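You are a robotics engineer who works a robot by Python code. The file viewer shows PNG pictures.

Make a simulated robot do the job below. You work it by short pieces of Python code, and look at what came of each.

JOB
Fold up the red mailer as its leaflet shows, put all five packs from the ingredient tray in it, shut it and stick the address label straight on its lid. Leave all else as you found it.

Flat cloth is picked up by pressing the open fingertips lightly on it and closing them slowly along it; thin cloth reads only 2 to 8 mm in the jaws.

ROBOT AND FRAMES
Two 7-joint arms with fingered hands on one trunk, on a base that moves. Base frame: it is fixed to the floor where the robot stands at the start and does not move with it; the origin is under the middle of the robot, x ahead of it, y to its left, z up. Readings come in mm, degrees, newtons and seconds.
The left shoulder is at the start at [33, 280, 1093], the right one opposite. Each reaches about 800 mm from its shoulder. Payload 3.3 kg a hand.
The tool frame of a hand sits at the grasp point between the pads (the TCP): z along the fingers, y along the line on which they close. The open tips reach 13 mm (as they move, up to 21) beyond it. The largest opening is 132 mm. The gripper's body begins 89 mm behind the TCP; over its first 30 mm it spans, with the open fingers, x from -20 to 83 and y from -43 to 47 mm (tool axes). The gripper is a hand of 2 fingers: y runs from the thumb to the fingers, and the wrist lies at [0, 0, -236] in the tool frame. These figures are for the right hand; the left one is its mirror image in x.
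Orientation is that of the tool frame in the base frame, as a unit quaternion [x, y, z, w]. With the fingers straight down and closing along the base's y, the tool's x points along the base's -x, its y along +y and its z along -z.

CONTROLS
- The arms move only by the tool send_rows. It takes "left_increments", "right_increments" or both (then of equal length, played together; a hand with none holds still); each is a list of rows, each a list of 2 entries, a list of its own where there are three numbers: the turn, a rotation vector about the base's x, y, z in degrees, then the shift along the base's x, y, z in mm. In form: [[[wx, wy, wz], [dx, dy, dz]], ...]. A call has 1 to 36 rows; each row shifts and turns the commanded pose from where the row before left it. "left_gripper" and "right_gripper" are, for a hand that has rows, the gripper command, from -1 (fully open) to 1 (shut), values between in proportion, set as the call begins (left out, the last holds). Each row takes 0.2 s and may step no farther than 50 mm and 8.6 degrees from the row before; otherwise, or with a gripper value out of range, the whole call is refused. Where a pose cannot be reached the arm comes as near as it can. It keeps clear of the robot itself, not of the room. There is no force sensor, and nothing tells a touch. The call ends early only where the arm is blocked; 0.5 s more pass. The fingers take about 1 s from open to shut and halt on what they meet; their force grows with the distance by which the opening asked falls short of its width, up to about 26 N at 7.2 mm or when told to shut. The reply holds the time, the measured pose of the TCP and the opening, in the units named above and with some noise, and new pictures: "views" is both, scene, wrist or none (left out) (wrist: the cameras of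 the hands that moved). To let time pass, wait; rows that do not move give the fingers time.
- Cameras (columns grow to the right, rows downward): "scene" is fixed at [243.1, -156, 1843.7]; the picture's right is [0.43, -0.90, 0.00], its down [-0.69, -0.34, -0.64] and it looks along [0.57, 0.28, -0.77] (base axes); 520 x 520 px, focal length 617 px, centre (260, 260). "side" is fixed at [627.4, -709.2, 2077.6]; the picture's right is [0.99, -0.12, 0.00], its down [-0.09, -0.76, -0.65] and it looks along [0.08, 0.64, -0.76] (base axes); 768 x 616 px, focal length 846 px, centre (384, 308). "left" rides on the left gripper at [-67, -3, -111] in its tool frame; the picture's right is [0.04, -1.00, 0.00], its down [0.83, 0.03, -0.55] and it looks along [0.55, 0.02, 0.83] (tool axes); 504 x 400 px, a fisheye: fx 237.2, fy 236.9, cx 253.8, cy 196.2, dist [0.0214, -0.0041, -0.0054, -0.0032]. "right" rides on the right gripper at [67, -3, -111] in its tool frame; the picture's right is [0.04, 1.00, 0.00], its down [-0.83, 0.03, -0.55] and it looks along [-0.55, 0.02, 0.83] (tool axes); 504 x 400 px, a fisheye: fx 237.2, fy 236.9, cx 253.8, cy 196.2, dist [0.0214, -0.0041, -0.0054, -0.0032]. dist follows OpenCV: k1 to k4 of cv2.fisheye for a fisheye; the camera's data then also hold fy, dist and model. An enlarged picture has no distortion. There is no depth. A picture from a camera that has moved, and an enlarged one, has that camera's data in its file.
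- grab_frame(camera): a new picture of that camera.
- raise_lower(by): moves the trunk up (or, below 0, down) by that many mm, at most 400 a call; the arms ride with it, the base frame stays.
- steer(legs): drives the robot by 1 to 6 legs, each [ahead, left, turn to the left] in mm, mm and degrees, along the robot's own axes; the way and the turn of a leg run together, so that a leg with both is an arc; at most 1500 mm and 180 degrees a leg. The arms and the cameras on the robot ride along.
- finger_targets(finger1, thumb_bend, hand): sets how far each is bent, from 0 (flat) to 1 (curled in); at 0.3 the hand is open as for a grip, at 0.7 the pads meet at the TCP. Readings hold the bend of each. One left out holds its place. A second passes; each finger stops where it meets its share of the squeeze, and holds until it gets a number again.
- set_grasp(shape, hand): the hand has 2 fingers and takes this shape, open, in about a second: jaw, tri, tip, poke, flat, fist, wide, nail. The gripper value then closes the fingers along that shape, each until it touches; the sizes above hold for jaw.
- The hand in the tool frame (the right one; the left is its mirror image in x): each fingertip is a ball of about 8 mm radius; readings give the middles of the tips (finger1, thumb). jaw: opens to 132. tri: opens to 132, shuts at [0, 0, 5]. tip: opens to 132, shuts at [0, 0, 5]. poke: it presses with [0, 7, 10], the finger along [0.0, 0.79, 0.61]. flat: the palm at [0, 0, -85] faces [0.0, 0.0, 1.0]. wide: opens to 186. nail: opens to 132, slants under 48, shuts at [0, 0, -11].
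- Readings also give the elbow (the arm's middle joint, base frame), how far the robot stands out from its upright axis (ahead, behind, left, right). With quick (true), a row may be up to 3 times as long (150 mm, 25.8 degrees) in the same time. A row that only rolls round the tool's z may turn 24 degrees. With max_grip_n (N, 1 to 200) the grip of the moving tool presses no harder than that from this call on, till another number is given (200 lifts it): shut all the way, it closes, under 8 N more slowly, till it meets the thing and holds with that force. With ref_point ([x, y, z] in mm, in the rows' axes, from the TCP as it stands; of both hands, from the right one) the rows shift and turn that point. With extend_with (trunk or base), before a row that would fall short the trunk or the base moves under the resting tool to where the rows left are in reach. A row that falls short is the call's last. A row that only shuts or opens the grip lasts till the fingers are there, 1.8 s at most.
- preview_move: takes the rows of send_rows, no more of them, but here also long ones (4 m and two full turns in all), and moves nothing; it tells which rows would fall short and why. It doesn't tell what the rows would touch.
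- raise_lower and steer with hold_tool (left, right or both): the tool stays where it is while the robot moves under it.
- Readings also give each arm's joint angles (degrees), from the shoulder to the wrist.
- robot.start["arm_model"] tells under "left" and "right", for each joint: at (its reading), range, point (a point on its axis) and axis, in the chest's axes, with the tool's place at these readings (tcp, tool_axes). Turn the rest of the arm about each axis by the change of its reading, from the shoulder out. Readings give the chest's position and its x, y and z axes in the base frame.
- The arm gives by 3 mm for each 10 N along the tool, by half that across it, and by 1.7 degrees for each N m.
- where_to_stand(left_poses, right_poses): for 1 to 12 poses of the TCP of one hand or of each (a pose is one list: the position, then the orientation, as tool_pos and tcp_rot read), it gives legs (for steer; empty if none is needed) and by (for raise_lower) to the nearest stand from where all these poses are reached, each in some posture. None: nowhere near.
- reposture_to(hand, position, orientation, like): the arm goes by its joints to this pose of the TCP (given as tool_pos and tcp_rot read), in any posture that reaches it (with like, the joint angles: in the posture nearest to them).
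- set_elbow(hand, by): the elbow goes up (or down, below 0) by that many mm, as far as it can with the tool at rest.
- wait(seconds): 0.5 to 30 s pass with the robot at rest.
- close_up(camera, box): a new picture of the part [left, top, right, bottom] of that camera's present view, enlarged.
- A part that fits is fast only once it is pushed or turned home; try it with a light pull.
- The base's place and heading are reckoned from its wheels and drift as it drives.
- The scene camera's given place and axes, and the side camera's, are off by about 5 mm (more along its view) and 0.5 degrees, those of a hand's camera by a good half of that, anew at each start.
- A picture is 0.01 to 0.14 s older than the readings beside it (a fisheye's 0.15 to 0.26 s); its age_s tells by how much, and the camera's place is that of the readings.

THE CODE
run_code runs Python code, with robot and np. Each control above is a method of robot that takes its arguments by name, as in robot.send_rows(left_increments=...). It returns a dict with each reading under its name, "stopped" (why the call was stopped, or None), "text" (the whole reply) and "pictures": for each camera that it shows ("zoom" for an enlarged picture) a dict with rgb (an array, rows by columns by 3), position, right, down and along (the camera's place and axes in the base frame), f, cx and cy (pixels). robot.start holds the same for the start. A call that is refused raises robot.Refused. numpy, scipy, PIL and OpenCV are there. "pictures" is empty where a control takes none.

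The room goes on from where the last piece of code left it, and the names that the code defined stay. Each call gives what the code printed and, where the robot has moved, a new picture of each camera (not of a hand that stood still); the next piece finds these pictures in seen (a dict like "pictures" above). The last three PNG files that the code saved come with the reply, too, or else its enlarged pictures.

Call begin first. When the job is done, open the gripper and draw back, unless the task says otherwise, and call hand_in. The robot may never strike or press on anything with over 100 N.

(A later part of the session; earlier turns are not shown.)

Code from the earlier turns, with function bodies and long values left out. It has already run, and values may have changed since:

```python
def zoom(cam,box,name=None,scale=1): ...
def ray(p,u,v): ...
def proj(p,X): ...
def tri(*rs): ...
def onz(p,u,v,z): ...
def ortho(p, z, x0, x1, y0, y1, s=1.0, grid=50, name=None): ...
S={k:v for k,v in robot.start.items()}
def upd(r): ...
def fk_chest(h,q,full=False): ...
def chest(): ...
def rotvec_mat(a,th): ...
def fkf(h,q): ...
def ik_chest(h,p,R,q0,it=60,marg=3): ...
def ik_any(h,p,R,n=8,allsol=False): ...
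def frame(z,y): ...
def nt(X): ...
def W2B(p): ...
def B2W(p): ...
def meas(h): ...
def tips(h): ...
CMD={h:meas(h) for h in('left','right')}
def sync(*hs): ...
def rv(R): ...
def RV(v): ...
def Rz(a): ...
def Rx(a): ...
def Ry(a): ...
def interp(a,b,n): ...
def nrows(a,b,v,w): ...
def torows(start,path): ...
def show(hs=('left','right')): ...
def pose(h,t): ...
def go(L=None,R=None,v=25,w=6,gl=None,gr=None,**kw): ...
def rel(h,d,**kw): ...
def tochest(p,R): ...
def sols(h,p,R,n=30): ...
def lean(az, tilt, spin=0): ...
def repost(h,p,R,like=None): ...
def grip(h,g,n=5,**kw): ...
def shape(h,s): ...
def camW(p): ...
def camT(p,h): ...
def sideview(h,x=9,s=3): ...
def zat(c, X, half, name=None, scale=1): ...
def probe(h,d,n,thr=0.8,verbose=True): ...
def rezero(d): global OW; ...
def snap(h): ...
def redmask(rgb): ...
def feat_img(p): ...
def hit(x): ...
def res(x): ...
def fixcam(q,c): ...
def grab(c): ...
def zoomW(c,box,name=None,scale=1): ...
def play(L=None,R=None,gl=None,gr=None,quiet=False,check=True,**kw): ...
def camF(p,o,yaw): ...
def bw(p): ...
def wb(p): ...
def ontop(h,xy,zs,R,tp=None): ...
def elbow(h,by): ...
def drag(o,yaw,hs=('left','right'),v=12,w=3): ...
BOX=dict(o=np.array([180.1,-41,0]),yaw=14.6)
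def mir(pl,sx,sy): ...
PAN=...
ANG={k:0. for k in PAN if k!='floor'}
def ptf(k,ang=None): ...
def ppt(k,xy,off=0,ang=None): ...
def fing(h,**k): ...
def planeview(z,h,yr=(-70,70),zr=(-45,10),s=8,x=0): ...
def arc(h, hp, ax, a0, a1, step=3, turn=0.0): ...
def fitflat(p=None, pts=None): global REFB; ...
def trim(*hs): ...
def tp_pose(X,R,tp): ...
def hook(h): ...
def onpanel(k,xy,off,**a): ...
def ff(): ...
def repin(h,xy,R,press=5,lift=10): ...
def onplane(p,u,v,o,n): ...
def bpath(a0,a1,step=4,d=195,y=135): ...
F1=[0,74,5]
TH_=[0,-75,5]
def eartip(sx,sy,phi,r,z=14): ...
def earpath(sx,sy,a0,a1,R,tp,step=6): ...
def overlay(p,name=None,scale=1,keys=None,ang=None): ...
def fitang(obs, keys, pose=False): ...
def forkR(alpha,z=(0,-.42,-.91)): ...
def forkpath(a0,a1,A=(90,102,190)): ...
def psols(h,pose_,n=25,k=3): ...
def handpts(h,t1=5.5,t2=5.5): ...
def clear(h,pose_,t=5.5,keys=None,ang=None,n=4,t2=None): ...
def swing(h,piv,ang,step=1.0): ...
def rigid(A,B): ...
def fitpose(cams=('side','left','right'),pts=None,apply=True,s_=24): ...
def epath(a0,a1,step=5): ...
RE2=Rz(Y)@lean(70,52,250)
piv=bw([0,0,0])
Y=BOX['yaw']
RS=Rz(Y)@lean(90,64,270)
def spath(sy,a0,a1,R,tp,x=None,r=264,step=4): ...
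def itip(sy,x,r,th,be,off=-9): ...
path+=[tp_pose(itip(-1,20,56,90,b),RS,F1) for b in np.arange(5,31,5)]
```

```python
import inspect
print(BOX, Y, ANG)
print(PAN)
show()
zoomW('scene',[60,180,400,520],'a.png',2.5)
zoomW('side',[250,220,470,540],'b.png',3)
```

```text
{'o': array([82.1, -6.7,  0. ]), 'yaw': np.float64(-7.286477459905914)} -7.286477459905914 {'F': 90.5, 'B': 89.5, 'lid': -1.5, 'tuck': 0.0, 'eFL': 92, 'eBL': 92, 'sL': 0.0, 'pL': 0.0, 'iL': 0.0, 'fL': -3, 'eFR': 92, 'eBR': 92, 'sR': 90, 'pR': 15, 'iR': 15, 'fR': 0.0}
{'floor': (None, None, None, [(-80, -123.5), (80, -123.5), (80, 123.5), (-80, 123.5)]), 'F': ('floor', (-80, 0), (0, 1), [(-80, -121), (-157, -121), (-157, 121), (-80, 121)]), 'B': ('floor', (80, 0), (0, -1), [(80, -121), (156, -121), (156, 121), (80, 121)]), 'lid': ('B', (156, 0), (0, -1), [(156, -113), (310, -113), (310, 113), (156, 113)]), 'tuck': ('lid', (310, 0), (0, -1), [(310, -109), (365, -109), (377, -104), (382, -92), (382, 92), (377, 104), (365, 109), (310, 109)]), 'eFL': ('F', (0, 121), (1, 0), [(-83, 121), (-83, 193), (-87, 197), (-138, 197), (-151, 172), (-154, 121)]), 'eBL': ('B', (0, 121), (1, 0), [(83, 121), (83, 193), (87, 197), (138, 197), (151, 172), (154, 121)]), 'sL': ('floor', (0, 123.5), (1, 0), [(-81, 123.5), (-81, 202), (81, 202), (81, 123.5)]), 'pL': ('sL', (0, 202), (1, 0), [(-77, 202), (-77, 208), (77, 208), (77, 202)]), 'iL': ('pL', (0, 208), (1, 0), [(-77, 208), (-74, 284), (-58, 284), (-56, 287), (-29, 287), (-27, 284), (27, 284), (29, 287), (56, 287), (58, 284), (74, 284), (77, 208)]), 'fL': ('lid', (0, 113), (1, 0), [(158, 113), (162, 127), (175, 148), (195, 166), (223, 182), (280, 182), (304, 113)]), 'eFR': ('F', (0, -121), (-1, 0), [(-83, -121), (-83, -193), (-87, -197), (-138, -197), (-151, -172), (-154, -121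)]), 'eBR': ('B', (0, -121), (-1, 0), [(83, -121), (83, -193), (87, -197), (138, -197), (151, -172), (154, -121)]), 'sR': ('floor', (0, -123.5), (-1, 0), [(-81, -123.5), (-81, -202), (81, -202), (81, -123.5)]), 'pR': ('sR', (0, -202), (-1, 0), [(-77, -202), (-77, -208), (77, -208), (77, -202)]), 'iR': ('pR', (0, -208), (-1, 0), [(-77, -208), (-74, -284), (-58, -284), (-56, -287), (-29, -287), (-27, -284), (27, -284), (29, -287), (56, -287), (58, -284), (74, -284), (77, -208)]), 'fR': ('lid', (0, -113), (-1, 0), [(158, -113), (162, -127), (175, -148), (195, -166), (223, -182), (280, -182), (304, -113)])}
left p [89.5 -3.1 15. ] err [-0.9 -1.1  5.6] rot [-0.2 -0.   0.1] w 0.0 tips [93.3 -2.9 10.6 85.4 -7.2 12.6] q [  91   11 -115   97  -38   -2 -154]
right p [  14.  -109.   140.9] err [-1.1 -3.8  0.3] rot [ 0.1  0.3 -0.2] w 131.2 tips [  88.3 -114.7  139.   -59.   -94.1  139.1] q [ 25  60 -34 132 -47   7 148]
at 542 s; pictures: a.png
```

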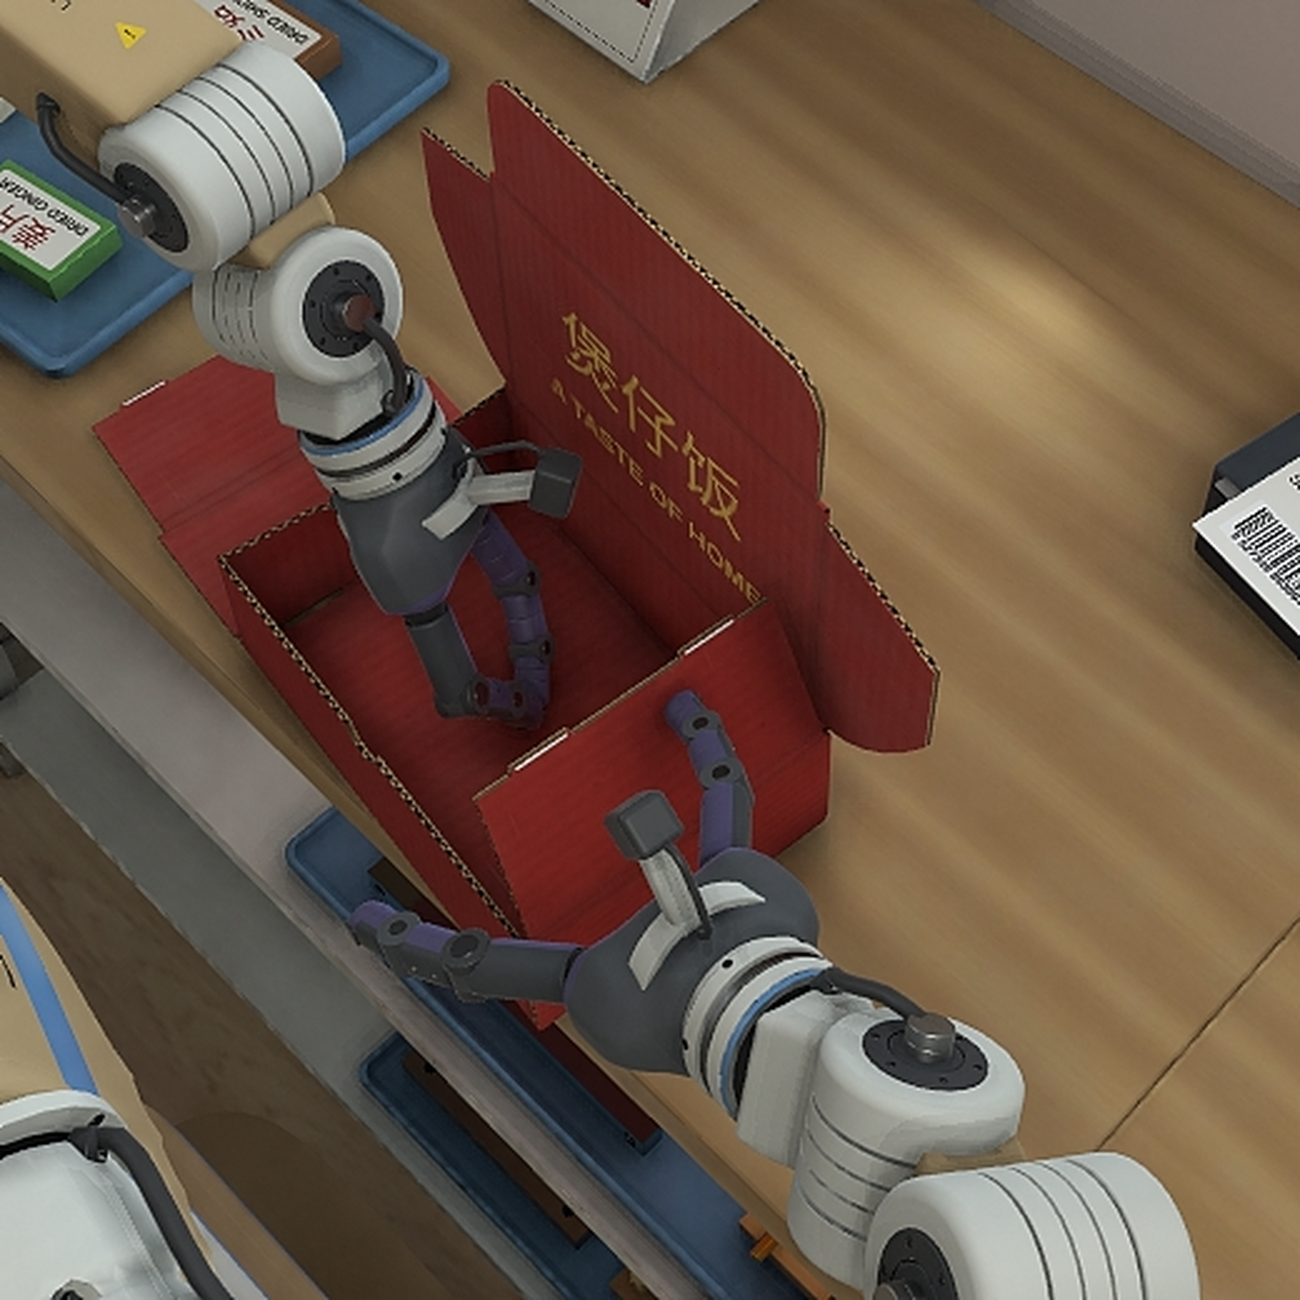

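```python
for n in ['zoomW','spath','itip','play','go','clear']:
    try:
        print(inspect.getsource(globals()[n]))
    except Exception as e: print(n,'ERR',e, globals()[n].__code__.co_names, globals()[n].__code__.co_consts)
import os
print(os.getcwd(), os.listdir('.')[:50])
p=zoomW('side',[250,220,470,540],'b.png',1.0)
print(type(p))
```

```text
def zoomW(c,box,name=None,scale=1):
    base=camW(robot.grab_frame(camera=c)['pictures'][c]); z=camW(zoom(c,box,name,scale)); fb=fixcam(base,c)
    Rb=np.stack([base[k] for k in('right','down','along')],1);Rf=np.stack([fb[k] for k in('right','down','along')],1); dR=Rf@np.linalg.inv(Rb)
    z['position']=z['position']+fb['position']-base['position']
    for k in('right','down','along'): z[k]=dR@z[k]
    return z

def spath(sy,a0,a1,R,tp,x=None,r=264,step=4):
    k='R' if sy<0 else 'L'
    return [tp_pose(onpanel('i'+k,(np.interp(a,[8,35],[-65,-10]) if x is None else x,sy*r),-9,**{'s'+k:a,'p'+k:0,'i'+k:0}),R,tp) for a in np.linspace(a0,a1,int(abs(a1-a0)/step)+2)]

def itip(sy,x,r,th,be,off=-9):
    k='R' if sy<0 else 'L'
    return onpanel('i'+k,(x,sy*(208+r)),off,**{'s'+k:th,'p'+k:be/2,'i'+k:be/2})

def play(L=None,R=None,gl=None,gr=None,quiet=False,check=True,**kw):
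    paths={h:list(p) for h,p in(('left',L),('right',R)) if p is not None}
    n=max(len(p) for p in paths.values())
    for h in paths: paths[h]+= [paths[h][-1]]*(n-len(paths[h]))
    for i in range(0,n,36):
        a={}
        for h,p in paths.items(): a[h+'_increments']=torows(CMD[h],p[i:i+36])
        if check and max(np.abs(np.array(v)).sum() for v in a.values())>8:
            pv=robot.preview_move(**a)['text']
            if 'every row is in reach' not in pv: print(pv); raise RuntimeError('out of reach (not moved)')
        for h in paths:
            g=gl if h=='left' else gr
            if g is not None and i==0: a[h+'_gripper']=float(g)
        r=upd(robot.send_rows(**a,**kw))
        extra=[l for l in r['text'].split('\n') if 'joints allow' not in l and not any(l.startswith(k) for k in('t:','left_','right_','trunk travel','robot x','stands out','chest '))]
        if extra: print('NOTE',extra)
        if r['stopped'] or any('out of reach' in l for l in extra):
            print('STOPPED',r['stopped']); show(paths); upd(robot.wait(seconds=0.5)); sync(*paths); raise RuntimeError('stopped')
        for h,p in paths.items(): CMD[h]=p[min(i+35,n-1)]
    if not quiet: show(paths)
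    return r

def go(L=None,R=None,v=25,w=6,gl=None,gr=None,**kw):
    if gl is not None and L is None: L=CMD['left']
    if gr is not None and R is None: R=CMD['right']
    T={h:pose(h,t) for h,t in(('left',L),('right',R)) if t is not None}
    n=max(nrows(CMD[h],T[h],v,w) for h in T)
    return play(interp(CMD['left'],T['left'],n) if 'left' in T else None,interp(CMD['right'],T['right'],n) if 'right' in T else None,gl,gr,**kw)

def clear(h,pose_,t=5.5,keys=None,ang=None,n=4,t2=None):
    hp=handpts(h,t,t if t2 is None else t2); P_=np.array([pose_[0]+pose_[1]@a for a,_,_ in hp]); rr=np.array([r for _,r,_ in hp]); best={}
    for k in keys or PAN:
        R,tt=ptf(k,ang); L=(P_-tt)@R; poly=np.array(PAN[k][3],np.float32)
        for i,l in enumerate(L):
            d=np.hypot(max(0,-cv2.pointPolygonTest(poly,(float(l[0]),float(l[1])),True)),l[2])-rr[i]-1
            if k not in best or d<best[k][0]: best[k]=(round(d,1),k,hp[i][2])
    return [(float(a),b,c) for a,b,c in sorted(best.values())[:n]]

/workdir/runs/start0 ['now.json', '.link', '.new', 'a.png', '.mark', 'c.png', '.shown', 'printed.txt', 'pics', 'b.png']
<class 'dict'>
at 542 s; pictures: b.png
```

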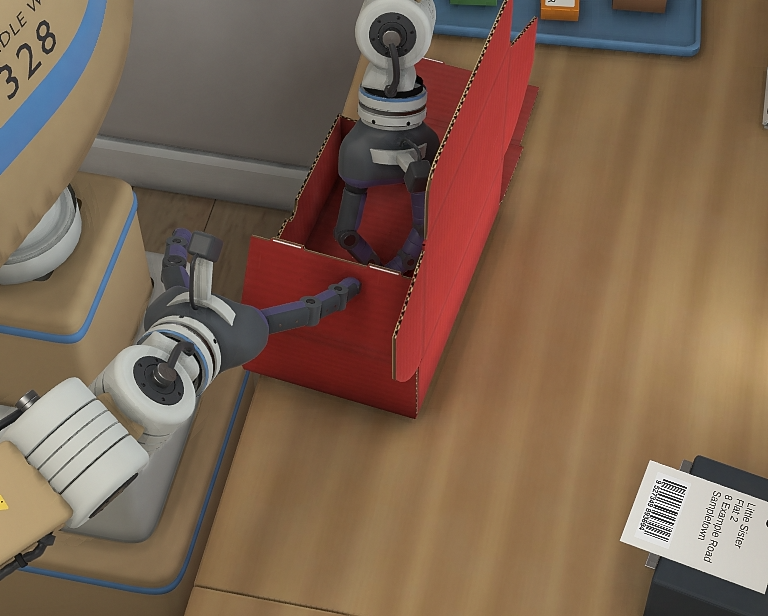

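```python
RS=CMD['right'][1]
print(rv(RS@(Rz(Y)@lean(90,64,270)).T), wb(tips('right')[0]), wb(CMD['right'][0]+RS@F1))
def angs(sy,th,be):
    k='R' if sy<0 else 'L'; a=dict(ANG); a.update({'s'+k:th,'p'+k:be/2,'i'+k:be/2}); return a
for be in (15,20,25,30): print(be,wb(itip(-1,20,58,90,be)))
path1=[tp_pose(itip(-1,x,r,90,be),Rz(Y)@lean(90,t,270),F1) for x,r,be,t in zip(np.linspace(20,10,12),np.linspace(58,54,12),np.linspace(30,72,12),np.linspace(64,50,12))]
for p,be in list(zip(path1,np.linspace(30,72,12)))[::3]+[(path1[-1],72)]: print(round(be),clear('right',p,75,ang=angs(-1,90,be)), clear('left',meas('left'),ang=angs(-1,90,be),keys=['iR']))
X=itip(-1,10,54,90,72)
path2=[tp_pose(X,Rz(Y)@lean(90,t,s),F1) for t,s in zip(np.linspace(48,24,16),np.linspace(275,360,16))]
for p in path2[::3]: print(clear('right',p,75,ang=angs(-1,90,72)), wb(p[0]+p[1]@TH_))
for be in (90,110,130): print(clear('left',meas('left'),ang=angs(-1,90,be),keys=['iR']))
print(robot.preview_move(right_increments=torows(CMD['right'],path1+path2))['text'])
```

```text
[0. 0. 0.] [  19.8 -106.3  139. ] [  20.  -101.7  138.4]
15 [  20.  -116.4  143.9]
20 [  20.  -111.1  143.1]
25 [  20.  -105.8  141.8]
30 [  20.  -100.7  140.1]
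30 [(0.0, 'iR', 'f1tip'), (49.2, 'pR', 'f10'), (52.1, 'lid', 'f10'), (52.6, 'fR', 'f10')] [(71.3, 'iR', 'cam')]
41 [(0.0, 'iR', 'f1tip'), (47.6, 'pR', 'f10'), (53.5, 'sR', 'f10'), (54.7, 'lid', 'f10')] [(57.4, 'iR', 'cam')]
53 [(-0.0, 'iR', 'f1tip'), (45.7, 'pR', 'f10'), (51.6, 'sR', 'f10'), (56.7, 'eBR', 'f10')] [(47.2, 'iR', 'cam')]
64 [(0.0, 'iR', 'f1tip'), (42.9, 'pR', 'f10'), (48.9, 'sR', 'f10'), (54.2, 'eBR', 'f10')] [(43.0, 'iR', 'cam')]
72 [(0.0, 'iR', 'f1tip'), (40.7, 'pR', 'f10'), (46.6, 'sR', 'f10'), (52.3, 'eBR', 'f10')] [(44.3, 'iR', 'cam')]
[(0.0, 'iR', 'f1tip'), (41.3, 'pR', 'f10'), (47.2, 'sR', 'f10'), (52.7, 'eBR', 'f10')] [-138.4  -80.1  100. ]
[(0.2, 'iR', 'f1tip'), (35.3, 'sR', 'th1'), (37.7, 'F', 'th1'), (38.5, 'eFR', 'th0')] [-128.2 -112.1   71.5]
[(0.2, 'iR', 'f1tip'), (23.7, 'sR', 'thtip'), (26.5, 'F', 'thtip'), (26.5, 'eFR', 'thtip')] [-105.8 -144.9   51.5]
[(0.2, 'iR', 'f1tip'), (41.8, 'sR', 'thtip'), (44.5, 'eFR', 'thtip'), (44.7, 'F', 'thtip')] [ -73.3 -174.3   41.3]
[(0.2, 'iR', 'f1tip'), (45.5, 'pR', 'f10'), (51.1, 'sR', 'f10'), (55.1, 'eBR', 'f10')] [ -33.6 -196.3   41.1]
[(0.1, 'iR', 'f1tip'), (45.9, 'pR', 'f10'), (46.2, 'fR', 'wrist'), (51.5, 'sR', 'f10')] [  10.  -207.5   49.1]
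[(36.3, 'iR', 'th1')]
[(32.0, 'iR', 'th1')]
[(46.2, 'iR', 'th1')]
every row is in reach
right fingertips at the last pose, as now bent (base frame): [[667.0, 117.0, 971.0], [609.0, -5.0, 911.0]]
at 542 s; pictures: scene, side
```

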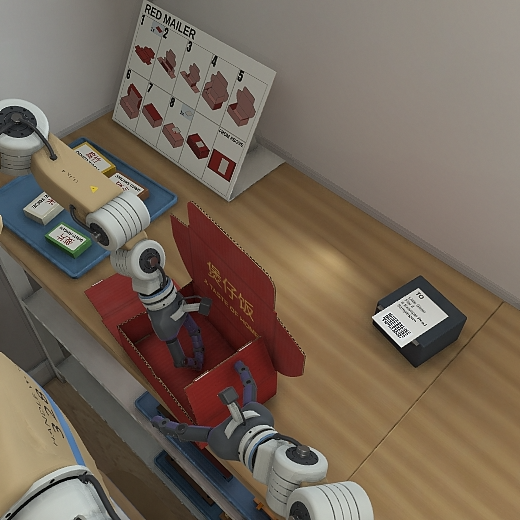

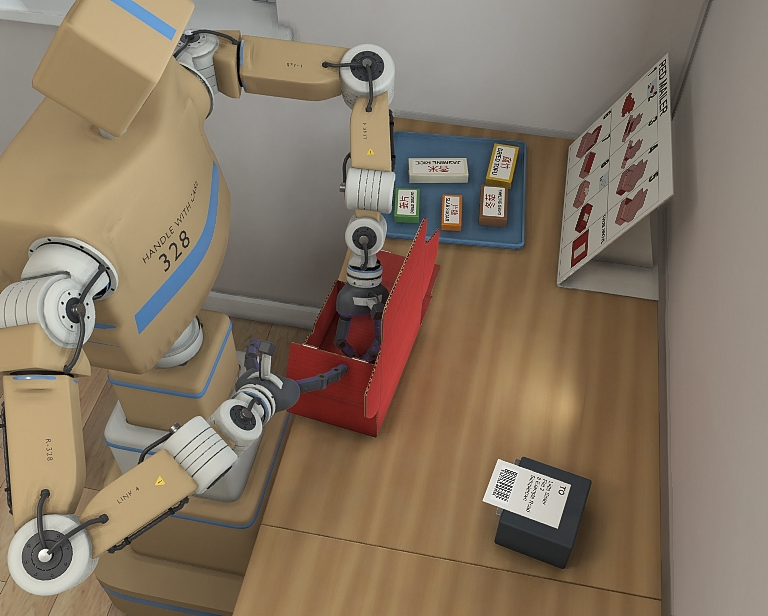

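```python
play(R=path1)
print(wb(tips('right')[0]), wb(tips('left')[0]))
ANG.update(pR=35,iR=35)
overlay(zoomW('scene',[120,280,320,480]),'a.png',0.8)
overlay(zoomW('side',[270,290,440,460]),'b.png',1.3)
```

```text
right p [  7.2 -76.6 113.2] err [-1.8 -3.4  0.3] rot [ 0.2  0.  -0.2] w 131.2 tips [ 80.5 -82.4 109.2 -65.9 -62.3 109.9] q [ 40  47 -44 135 -65 -10 164]
[  8.  -75.3 109.2] [10.3  5.1 10.9]
at 545 s; pictures: scene, right, side, a.png, b.png
```

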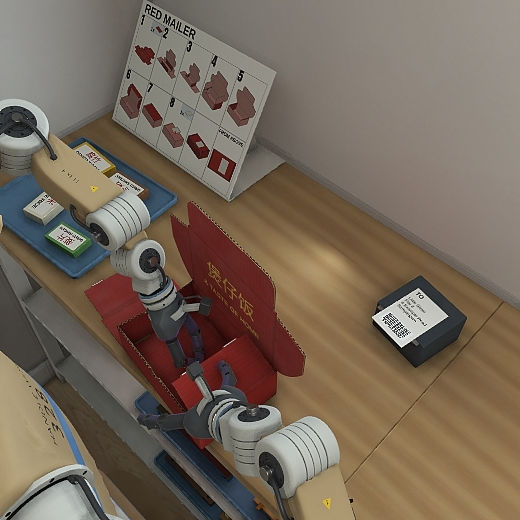

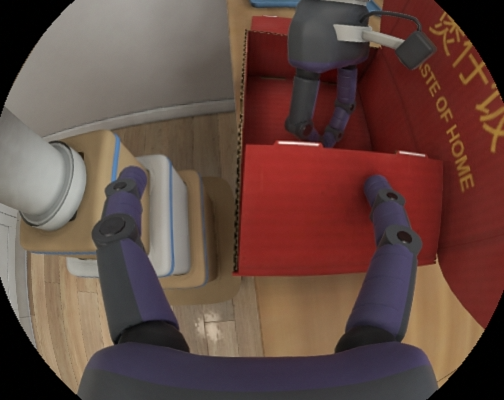

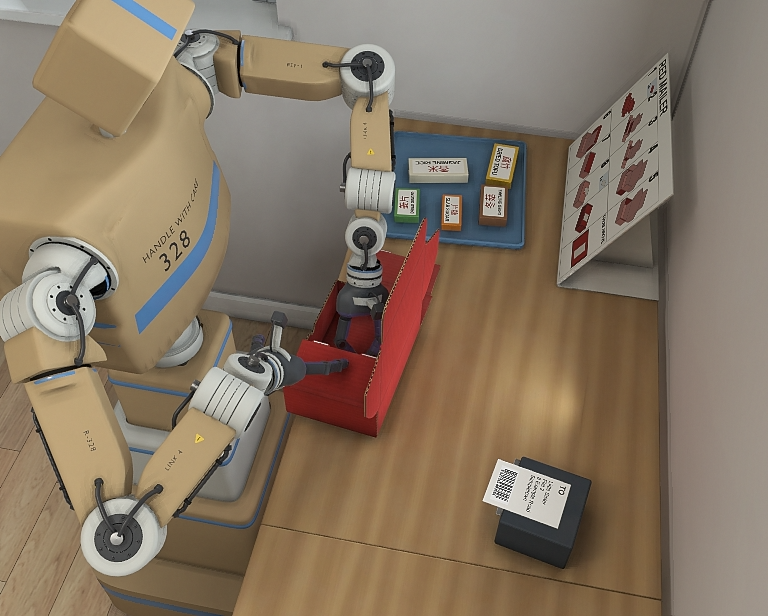

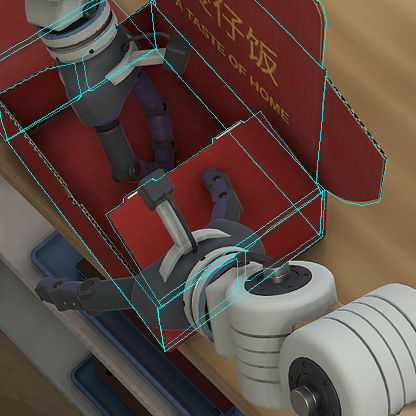

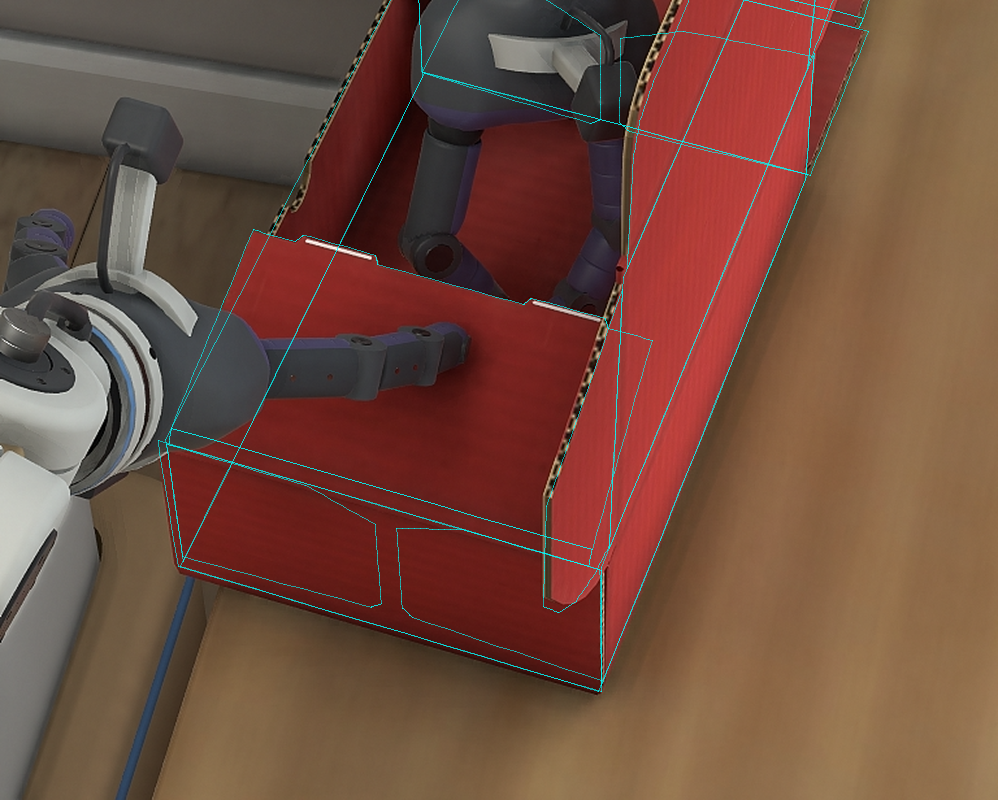

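```python
play(R=path2)
print(wb(tips('right')[0]), wb(tips('right')[1]))
overlay(zoomW('side',[270,290,440,460]),'b.png',1.2)
```

```text
right p [  72.2 -150.6   85.4] err [-1.9 -2.7  1.2] rot [ 0.3 -0.4  0.1] w 131.1 tips [  80.2  -81.3  111.6   63.8 -215.4   49.6] q [ 80  43 -80 118 -72  -2  80]
[  7.6 -74.2 111.6] [   8.4 -209.4   49.6]
at 549 s; pictures: scene, right, side, b.png
```

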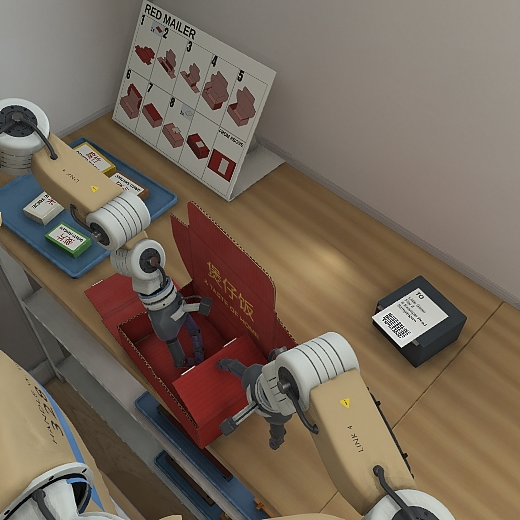

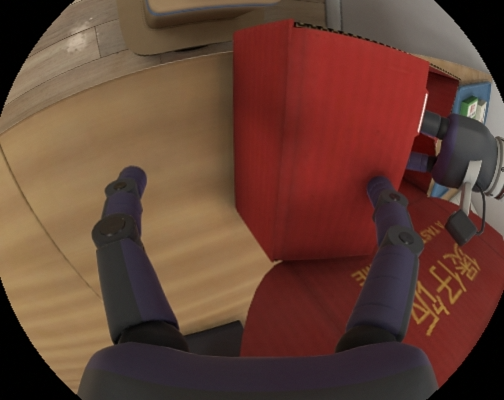

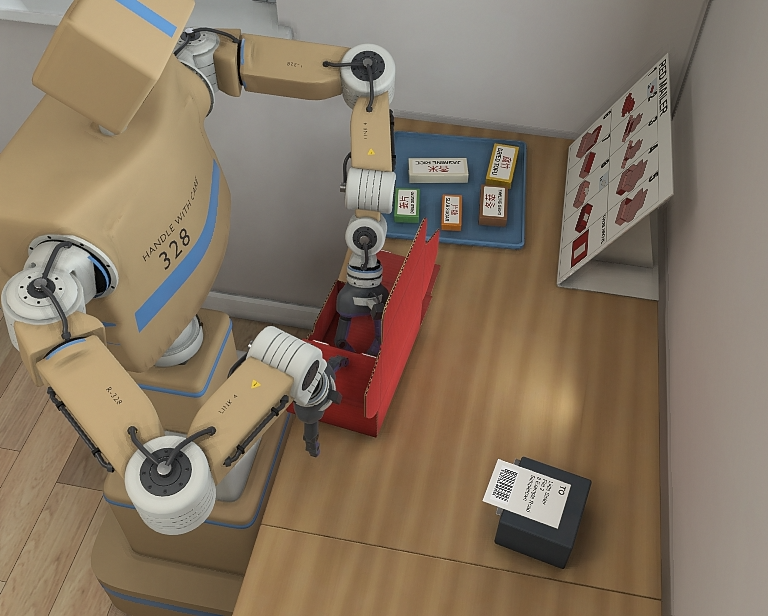

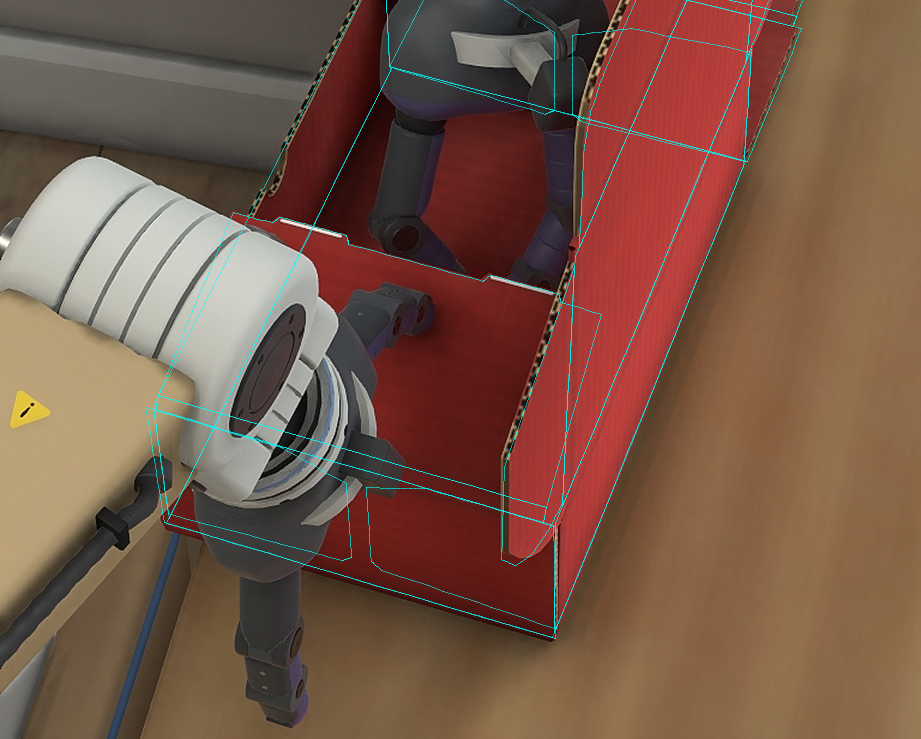

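```python
fing('right',thumb_bend=0.68)
show(['right']); print(wb(tips('right')[0]), wb(tips('right')[1]))
```

```text
{'thumb_bend': 0.68} [[0.5, 74.4, 4.9], [-0.3, -11.6, 4.9]] [0.3, 0.69]
right p [  72.4 -150.7   85.6] err [-1.7 -2.9  1.4] rot [ 0.1 -0.   0.1] w 71.3 tips [  80.7  -81.3  111.6   71.7 -159.3   76.4] q [ 80  43 -80 118 -72  -2  80]
[  8.1 -74.2 111.6] [   9.  -152.7   76.4]
at 551 s; pictures: scene, right, side
```

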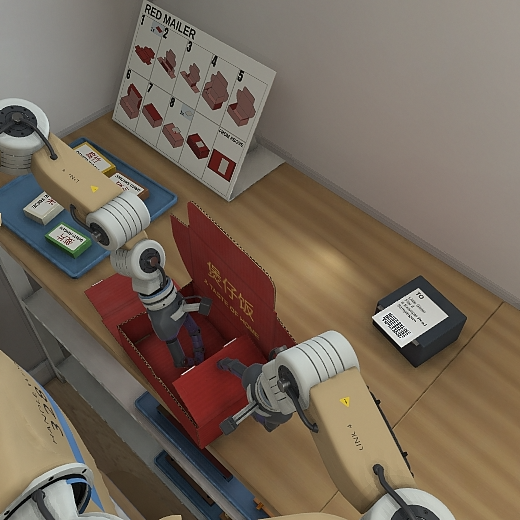

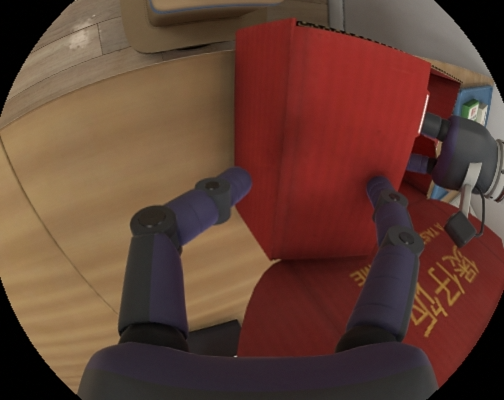

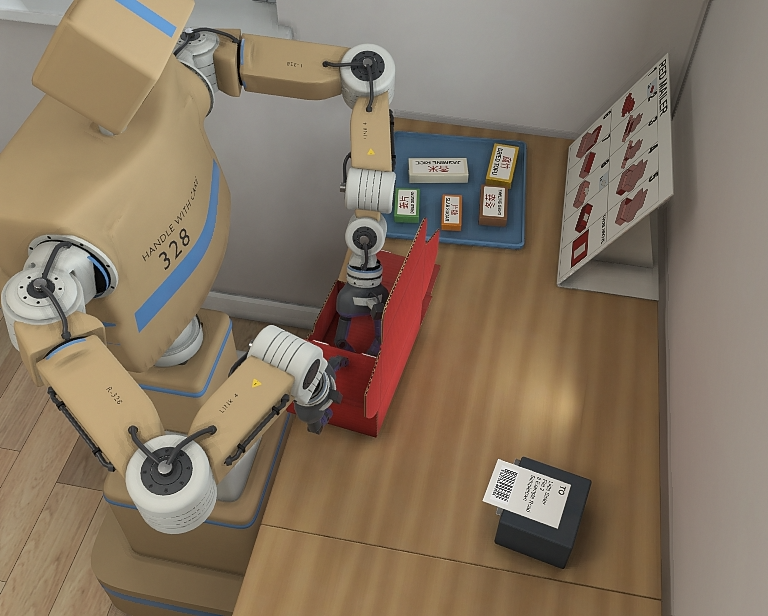

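```python
TT=np.array([0,-11.6,5.])
def wpose(sy,yt,zt,t,x=8,TT=TT):
    R=Rz(BOX['yaw'])@(lean(90,t,0) if sy<0 else lean(-90,t,180))
    return tp_pose(bw([x,sy*yt,zt]),R,TT)
Xf=CMD['right'][0]+CMD['right'][1]@F1
pA=[tp_pose(Xf,Rz(Y)@lean(90,t,0),F1) for t in np.linspace(24,47,7)[1:]]
print(wb(pA[-1][0]+pA[-1][1]@TT), wb(Xf))
pB=[wpose(-1,130,z,t,9) for z,t in zip(np.linspace(46,38,6),np.linspace(47,35,6))]
print(wb(pB[-1][0]+pB[-1][1]@F1))
play(R=pA+pB)
print(wb(tips('right')[0]), wb(tips('right')[1]))
ANG.update(pR=45,iR=45)
overlay(grab('right'),'a.png',2)
```

```text
[  10.  -129.8   47.1] [ 10.  -71.4 109.7]
[  9.  -59.9  87.1]
right p [  74.2 -133.3   50.4] err [-1.2 -3.1  1.7] rot [ 0.7  0.  -0.2] w 69.8 tips [  82.8  -71.9   88.8   73.2 -139.7   40. ] q [ 67  49 -79 115 -56  -4  66]
[  9.  -64.6  88.8] [   8.1 -133.    40. ]
at 553 s; pictures: scene, right, side, a.png
```

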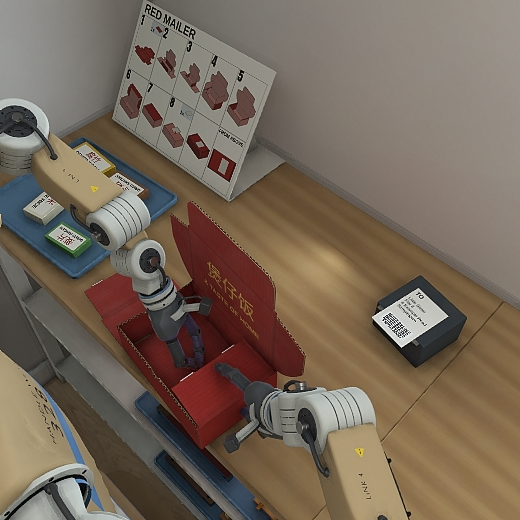

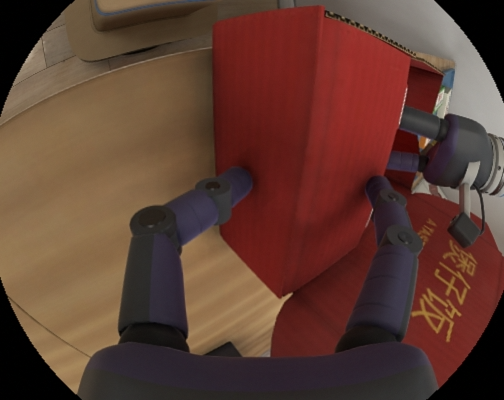

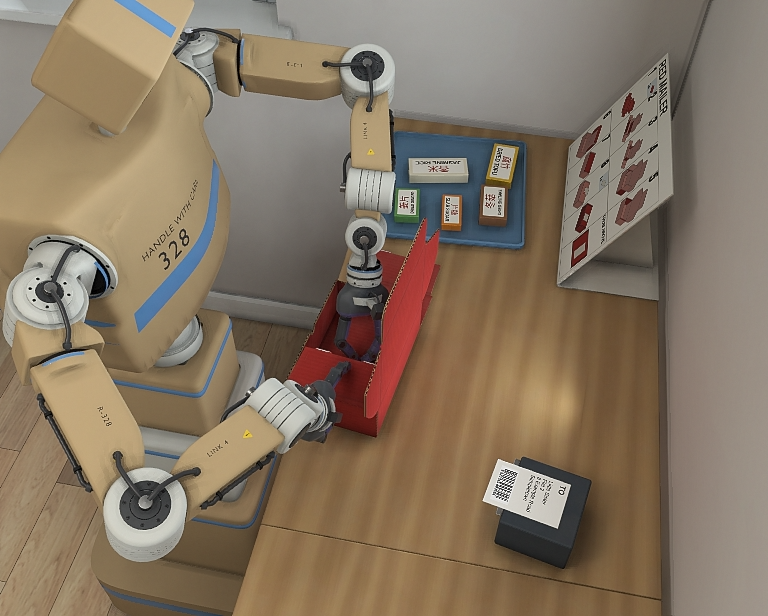

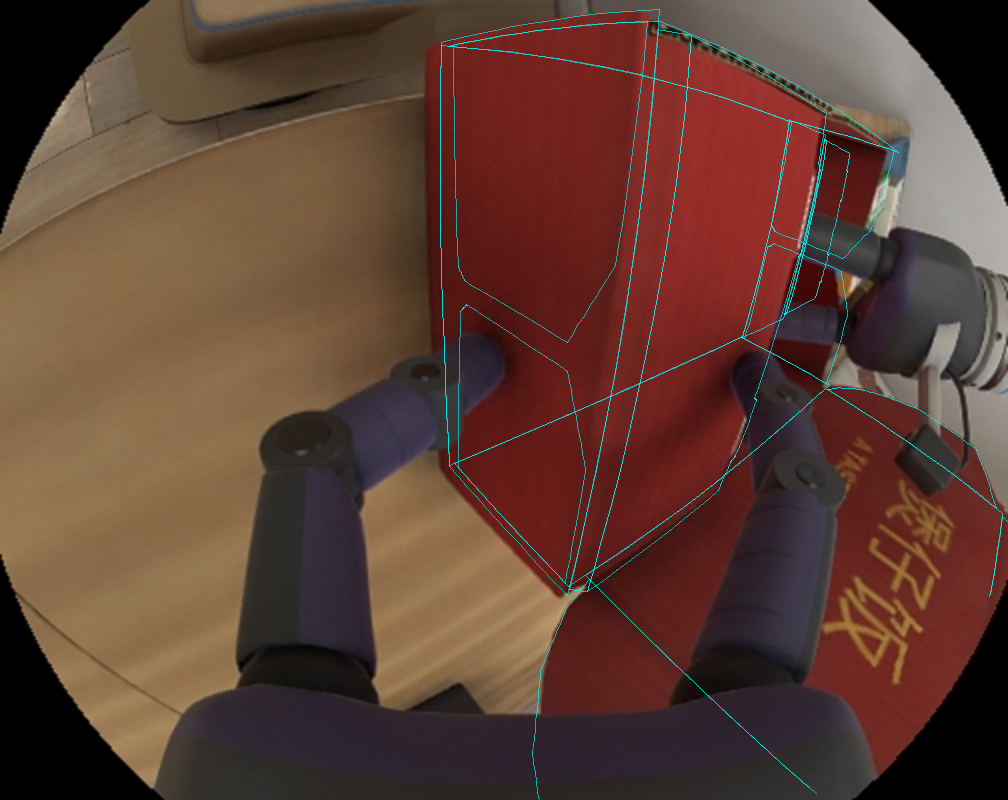

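```python
fing('right',finger1=0.42)
print(wb(tips('right')[0]), wb(tips('right')[1]))
overlay(zoomW('scene',[130,310,300,460]),'a.png',1)
```

```text
{'finger1': 0.42} [[0.6, 66.7, 5.2], [-0.2, -11.5, 7.3]] [0.34, 0.7]
[  8.3 -69.8  85.2] [   8.6 -132.4   38.3]
at 555 s; pictures: scene, right, side, a.png
```

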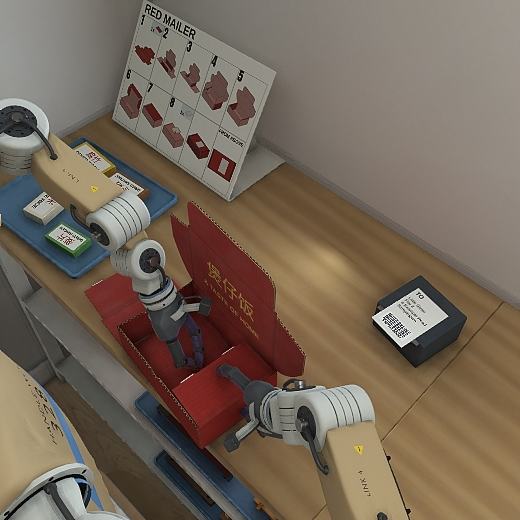

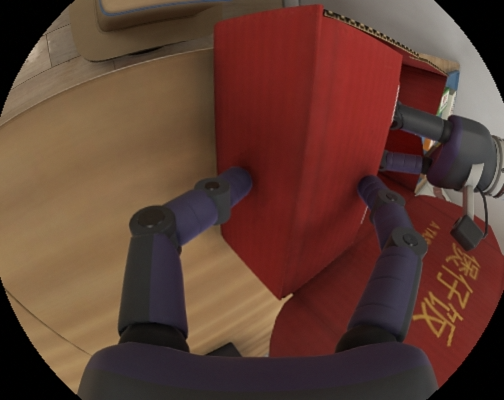

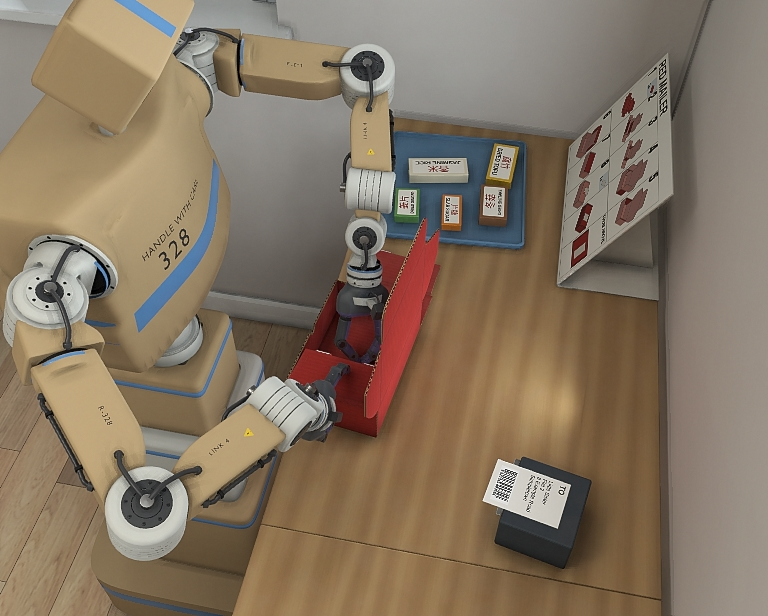

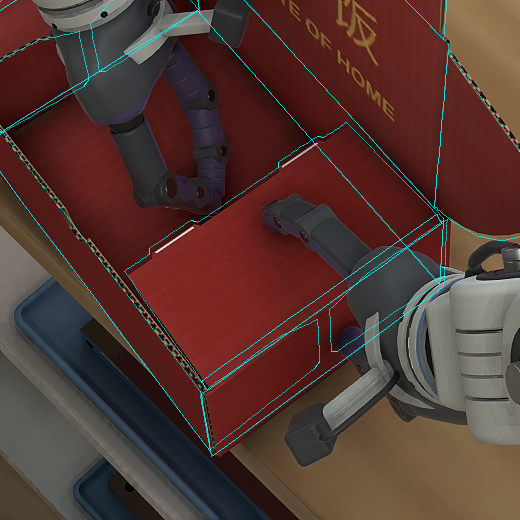

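```python
pC=[wpose(-1,130,z,t,9) for z,t in zip(np.linspace(38,40,5),np.linspace(33,24,5))]
play(R=pC,max_grip_n=200)
print(S['right_bend'],wb(tips('right')[0]), wb(tips('right')[1]))
fing('right',finger1=0.44)
print(wb(tips('right')[0]), wb(tips('right')[1]))
overlay(zoomW('scene',[130,310,300,460]),'a.png',1.5)
```

```text
right p [  72.9 -131.9   49.1] err [-2.7 -3.6 -0.2] rot [ 0.2  0.1 -0.3] w 58.8 tips [  80.6  -74.6   71.    71.4 -140.2   39.2] q [ 74  39 -81 114 -70  -8  78]
[0.37, 0.69] [  7.1 -67.5  71. ] [   6.4 -133.8   39.2]
{'finger1': 0.44} [[0.0, 50.6, 4.6], [-0.2, -11.7, 5.3]] [0.44, 0.7]
[  6.4 -76.9  65. ] [   6.6 -133.6   39.1]
at 559 s; pictures: scene, right, side, a.png
```

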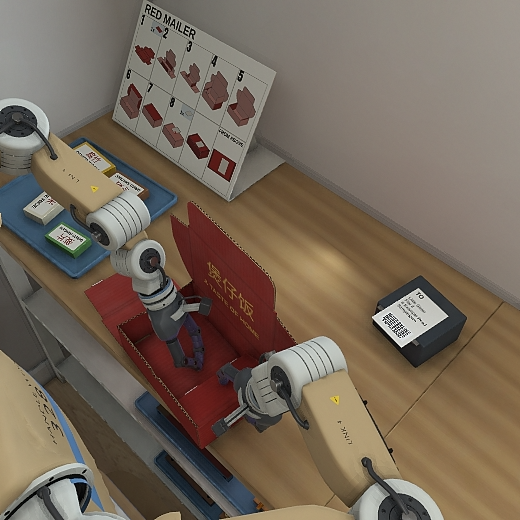

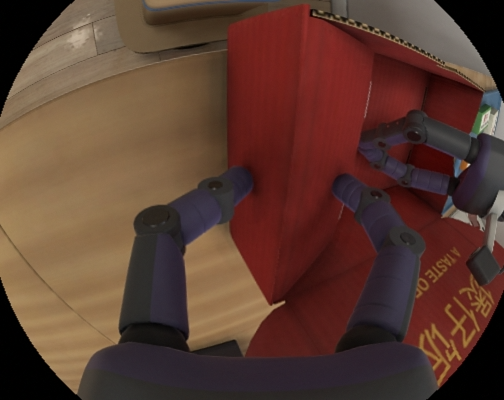

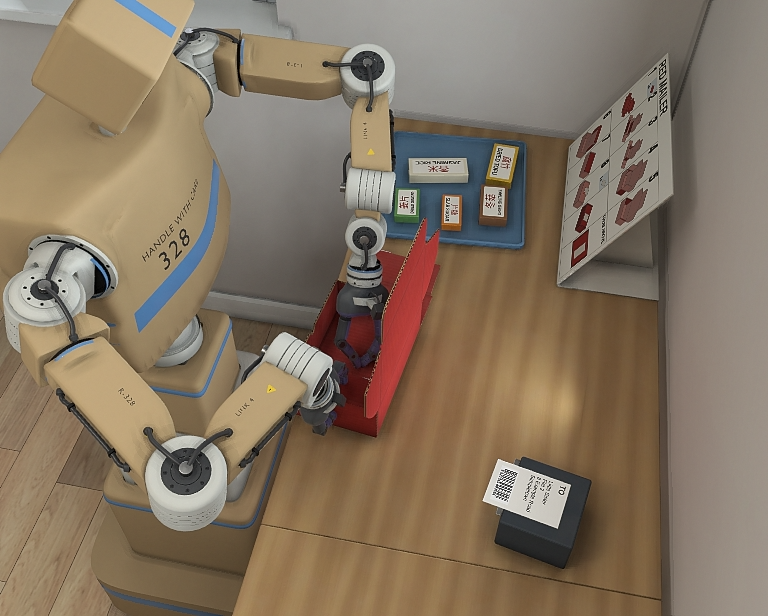

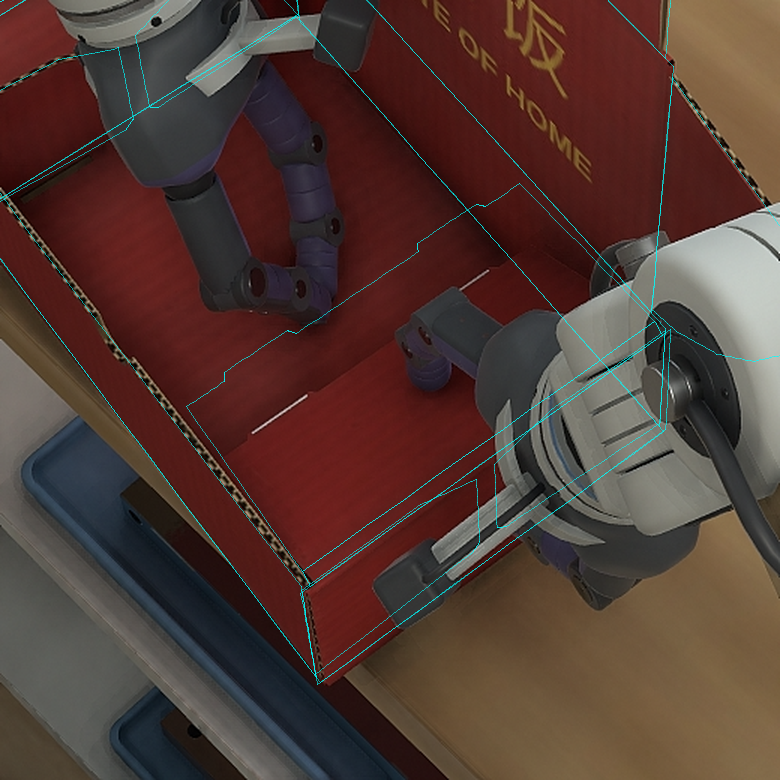

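```python
pD=[wpose(-1,129.5,z,t,9) for z,t in zip(np.linspace(39,33,7),np.linspace(22,5,7))]
play(R=pD)
print(S['right_bend'],wb(tips('right')[0]), wb(tips('right')[1]))
fing('right',finger1=0.56)
print(wb(tips('right')[0]), wb(tips('right')[1]))
ANG.update(pR=78,iR=78)
overlay(zoomW('scene',[130,310,300,460]),'a.png',1.5)
```

```text
right p [  73.8 -127.9   39.7] err [-2.2 -2.6  0.7] rot [ 0.1 -0.   0.1] w 43.0 tips [  79.9  -80.7   39.6   71.5 -138.3   34.5] q [  92   20 -100  106  -75   -2   94]
[0.47, 0.68] [  7.2 -73.7  39.6] [   6.2 -131.8   34.5]
{'finger1': 0.56} [[0.1, 32.7, 5.8], [0.0, -13.6, 5.5]] [0.55, 0.67]
[  7.6 -88.9  38. ] [   7.8 -135.    34.2]
at 563 s; pictures: scene, right, side, a.png
```

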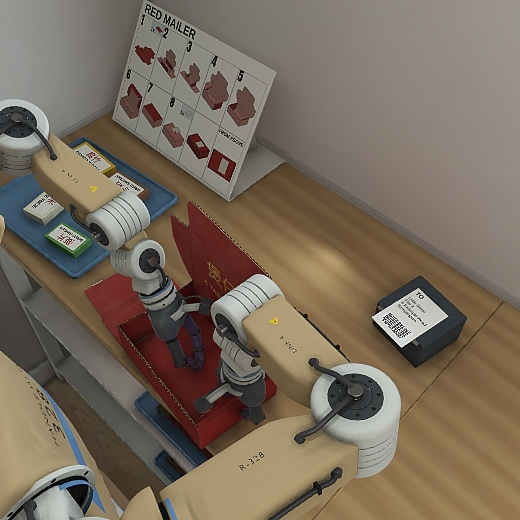

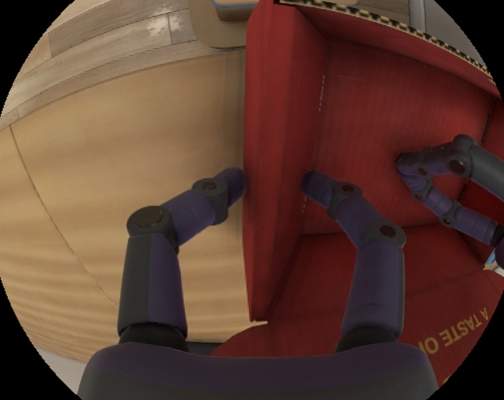

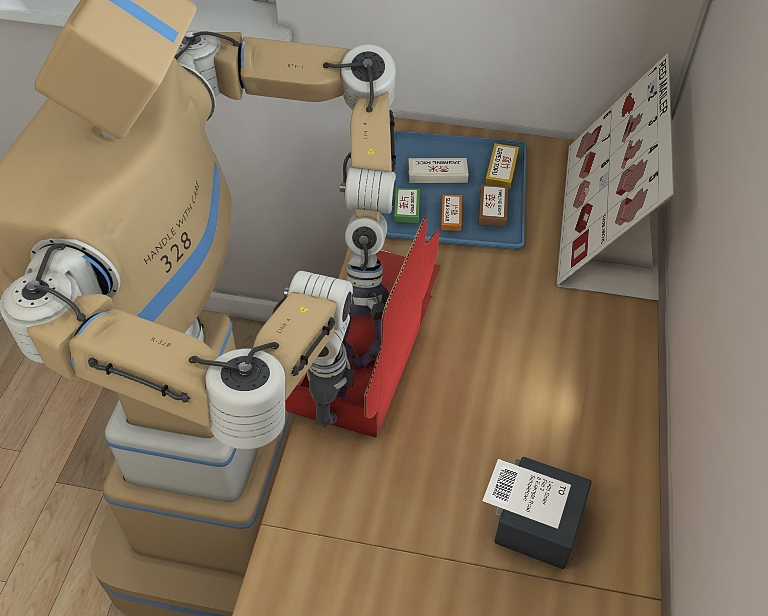

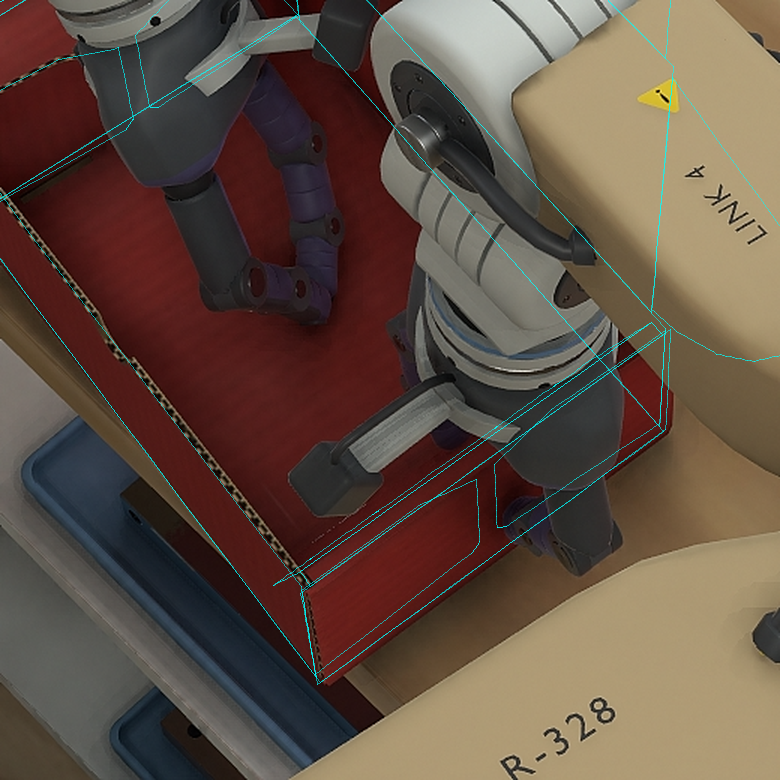

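```python
fing('right',finger1=0.74)
print(wb(tips('right')[0]), wb(tips('right')[1]),S['right_width'])
upd(robot.wait(seconds=1)); print(S['right_fingertips'],S['right_width']); show()
zoomW('right',[200,0,400,330],'a.png',2)
```

```text
{'finger1': 0.74} [[0.4, 23.2, 8.0], [0.0, -13.6, 5.5]] [0.6, 0.68]
[  7.5 -98.3  35.3] [   7.9 -135.2   34.5] 21.0
[[0.4, 23.2, 8.0], [0.0, -13.6, 5.5]] 21.0
left p [89.7 -3.1 14.9] err [-0.8 -1.   5.5] rot [-0.2 -0.1  0.2] w 0.0 tips [93.2 -2.9 10.8 85.6 -7.2 12.5] q [  92   11 -115   97  -38   -2 -153]
right p [  74.4 -128.8   41.2] err [-1.6 -3.6  2.2] rot [ 0.2 -0.1  0.1] w 21.0 tips [  77.  -105.1   35.3   72.8 -141.8   34.5] q [  92   20 -100  106  -75   -2   94]
at 565 s; pictures: scene, right, side, a.png
```

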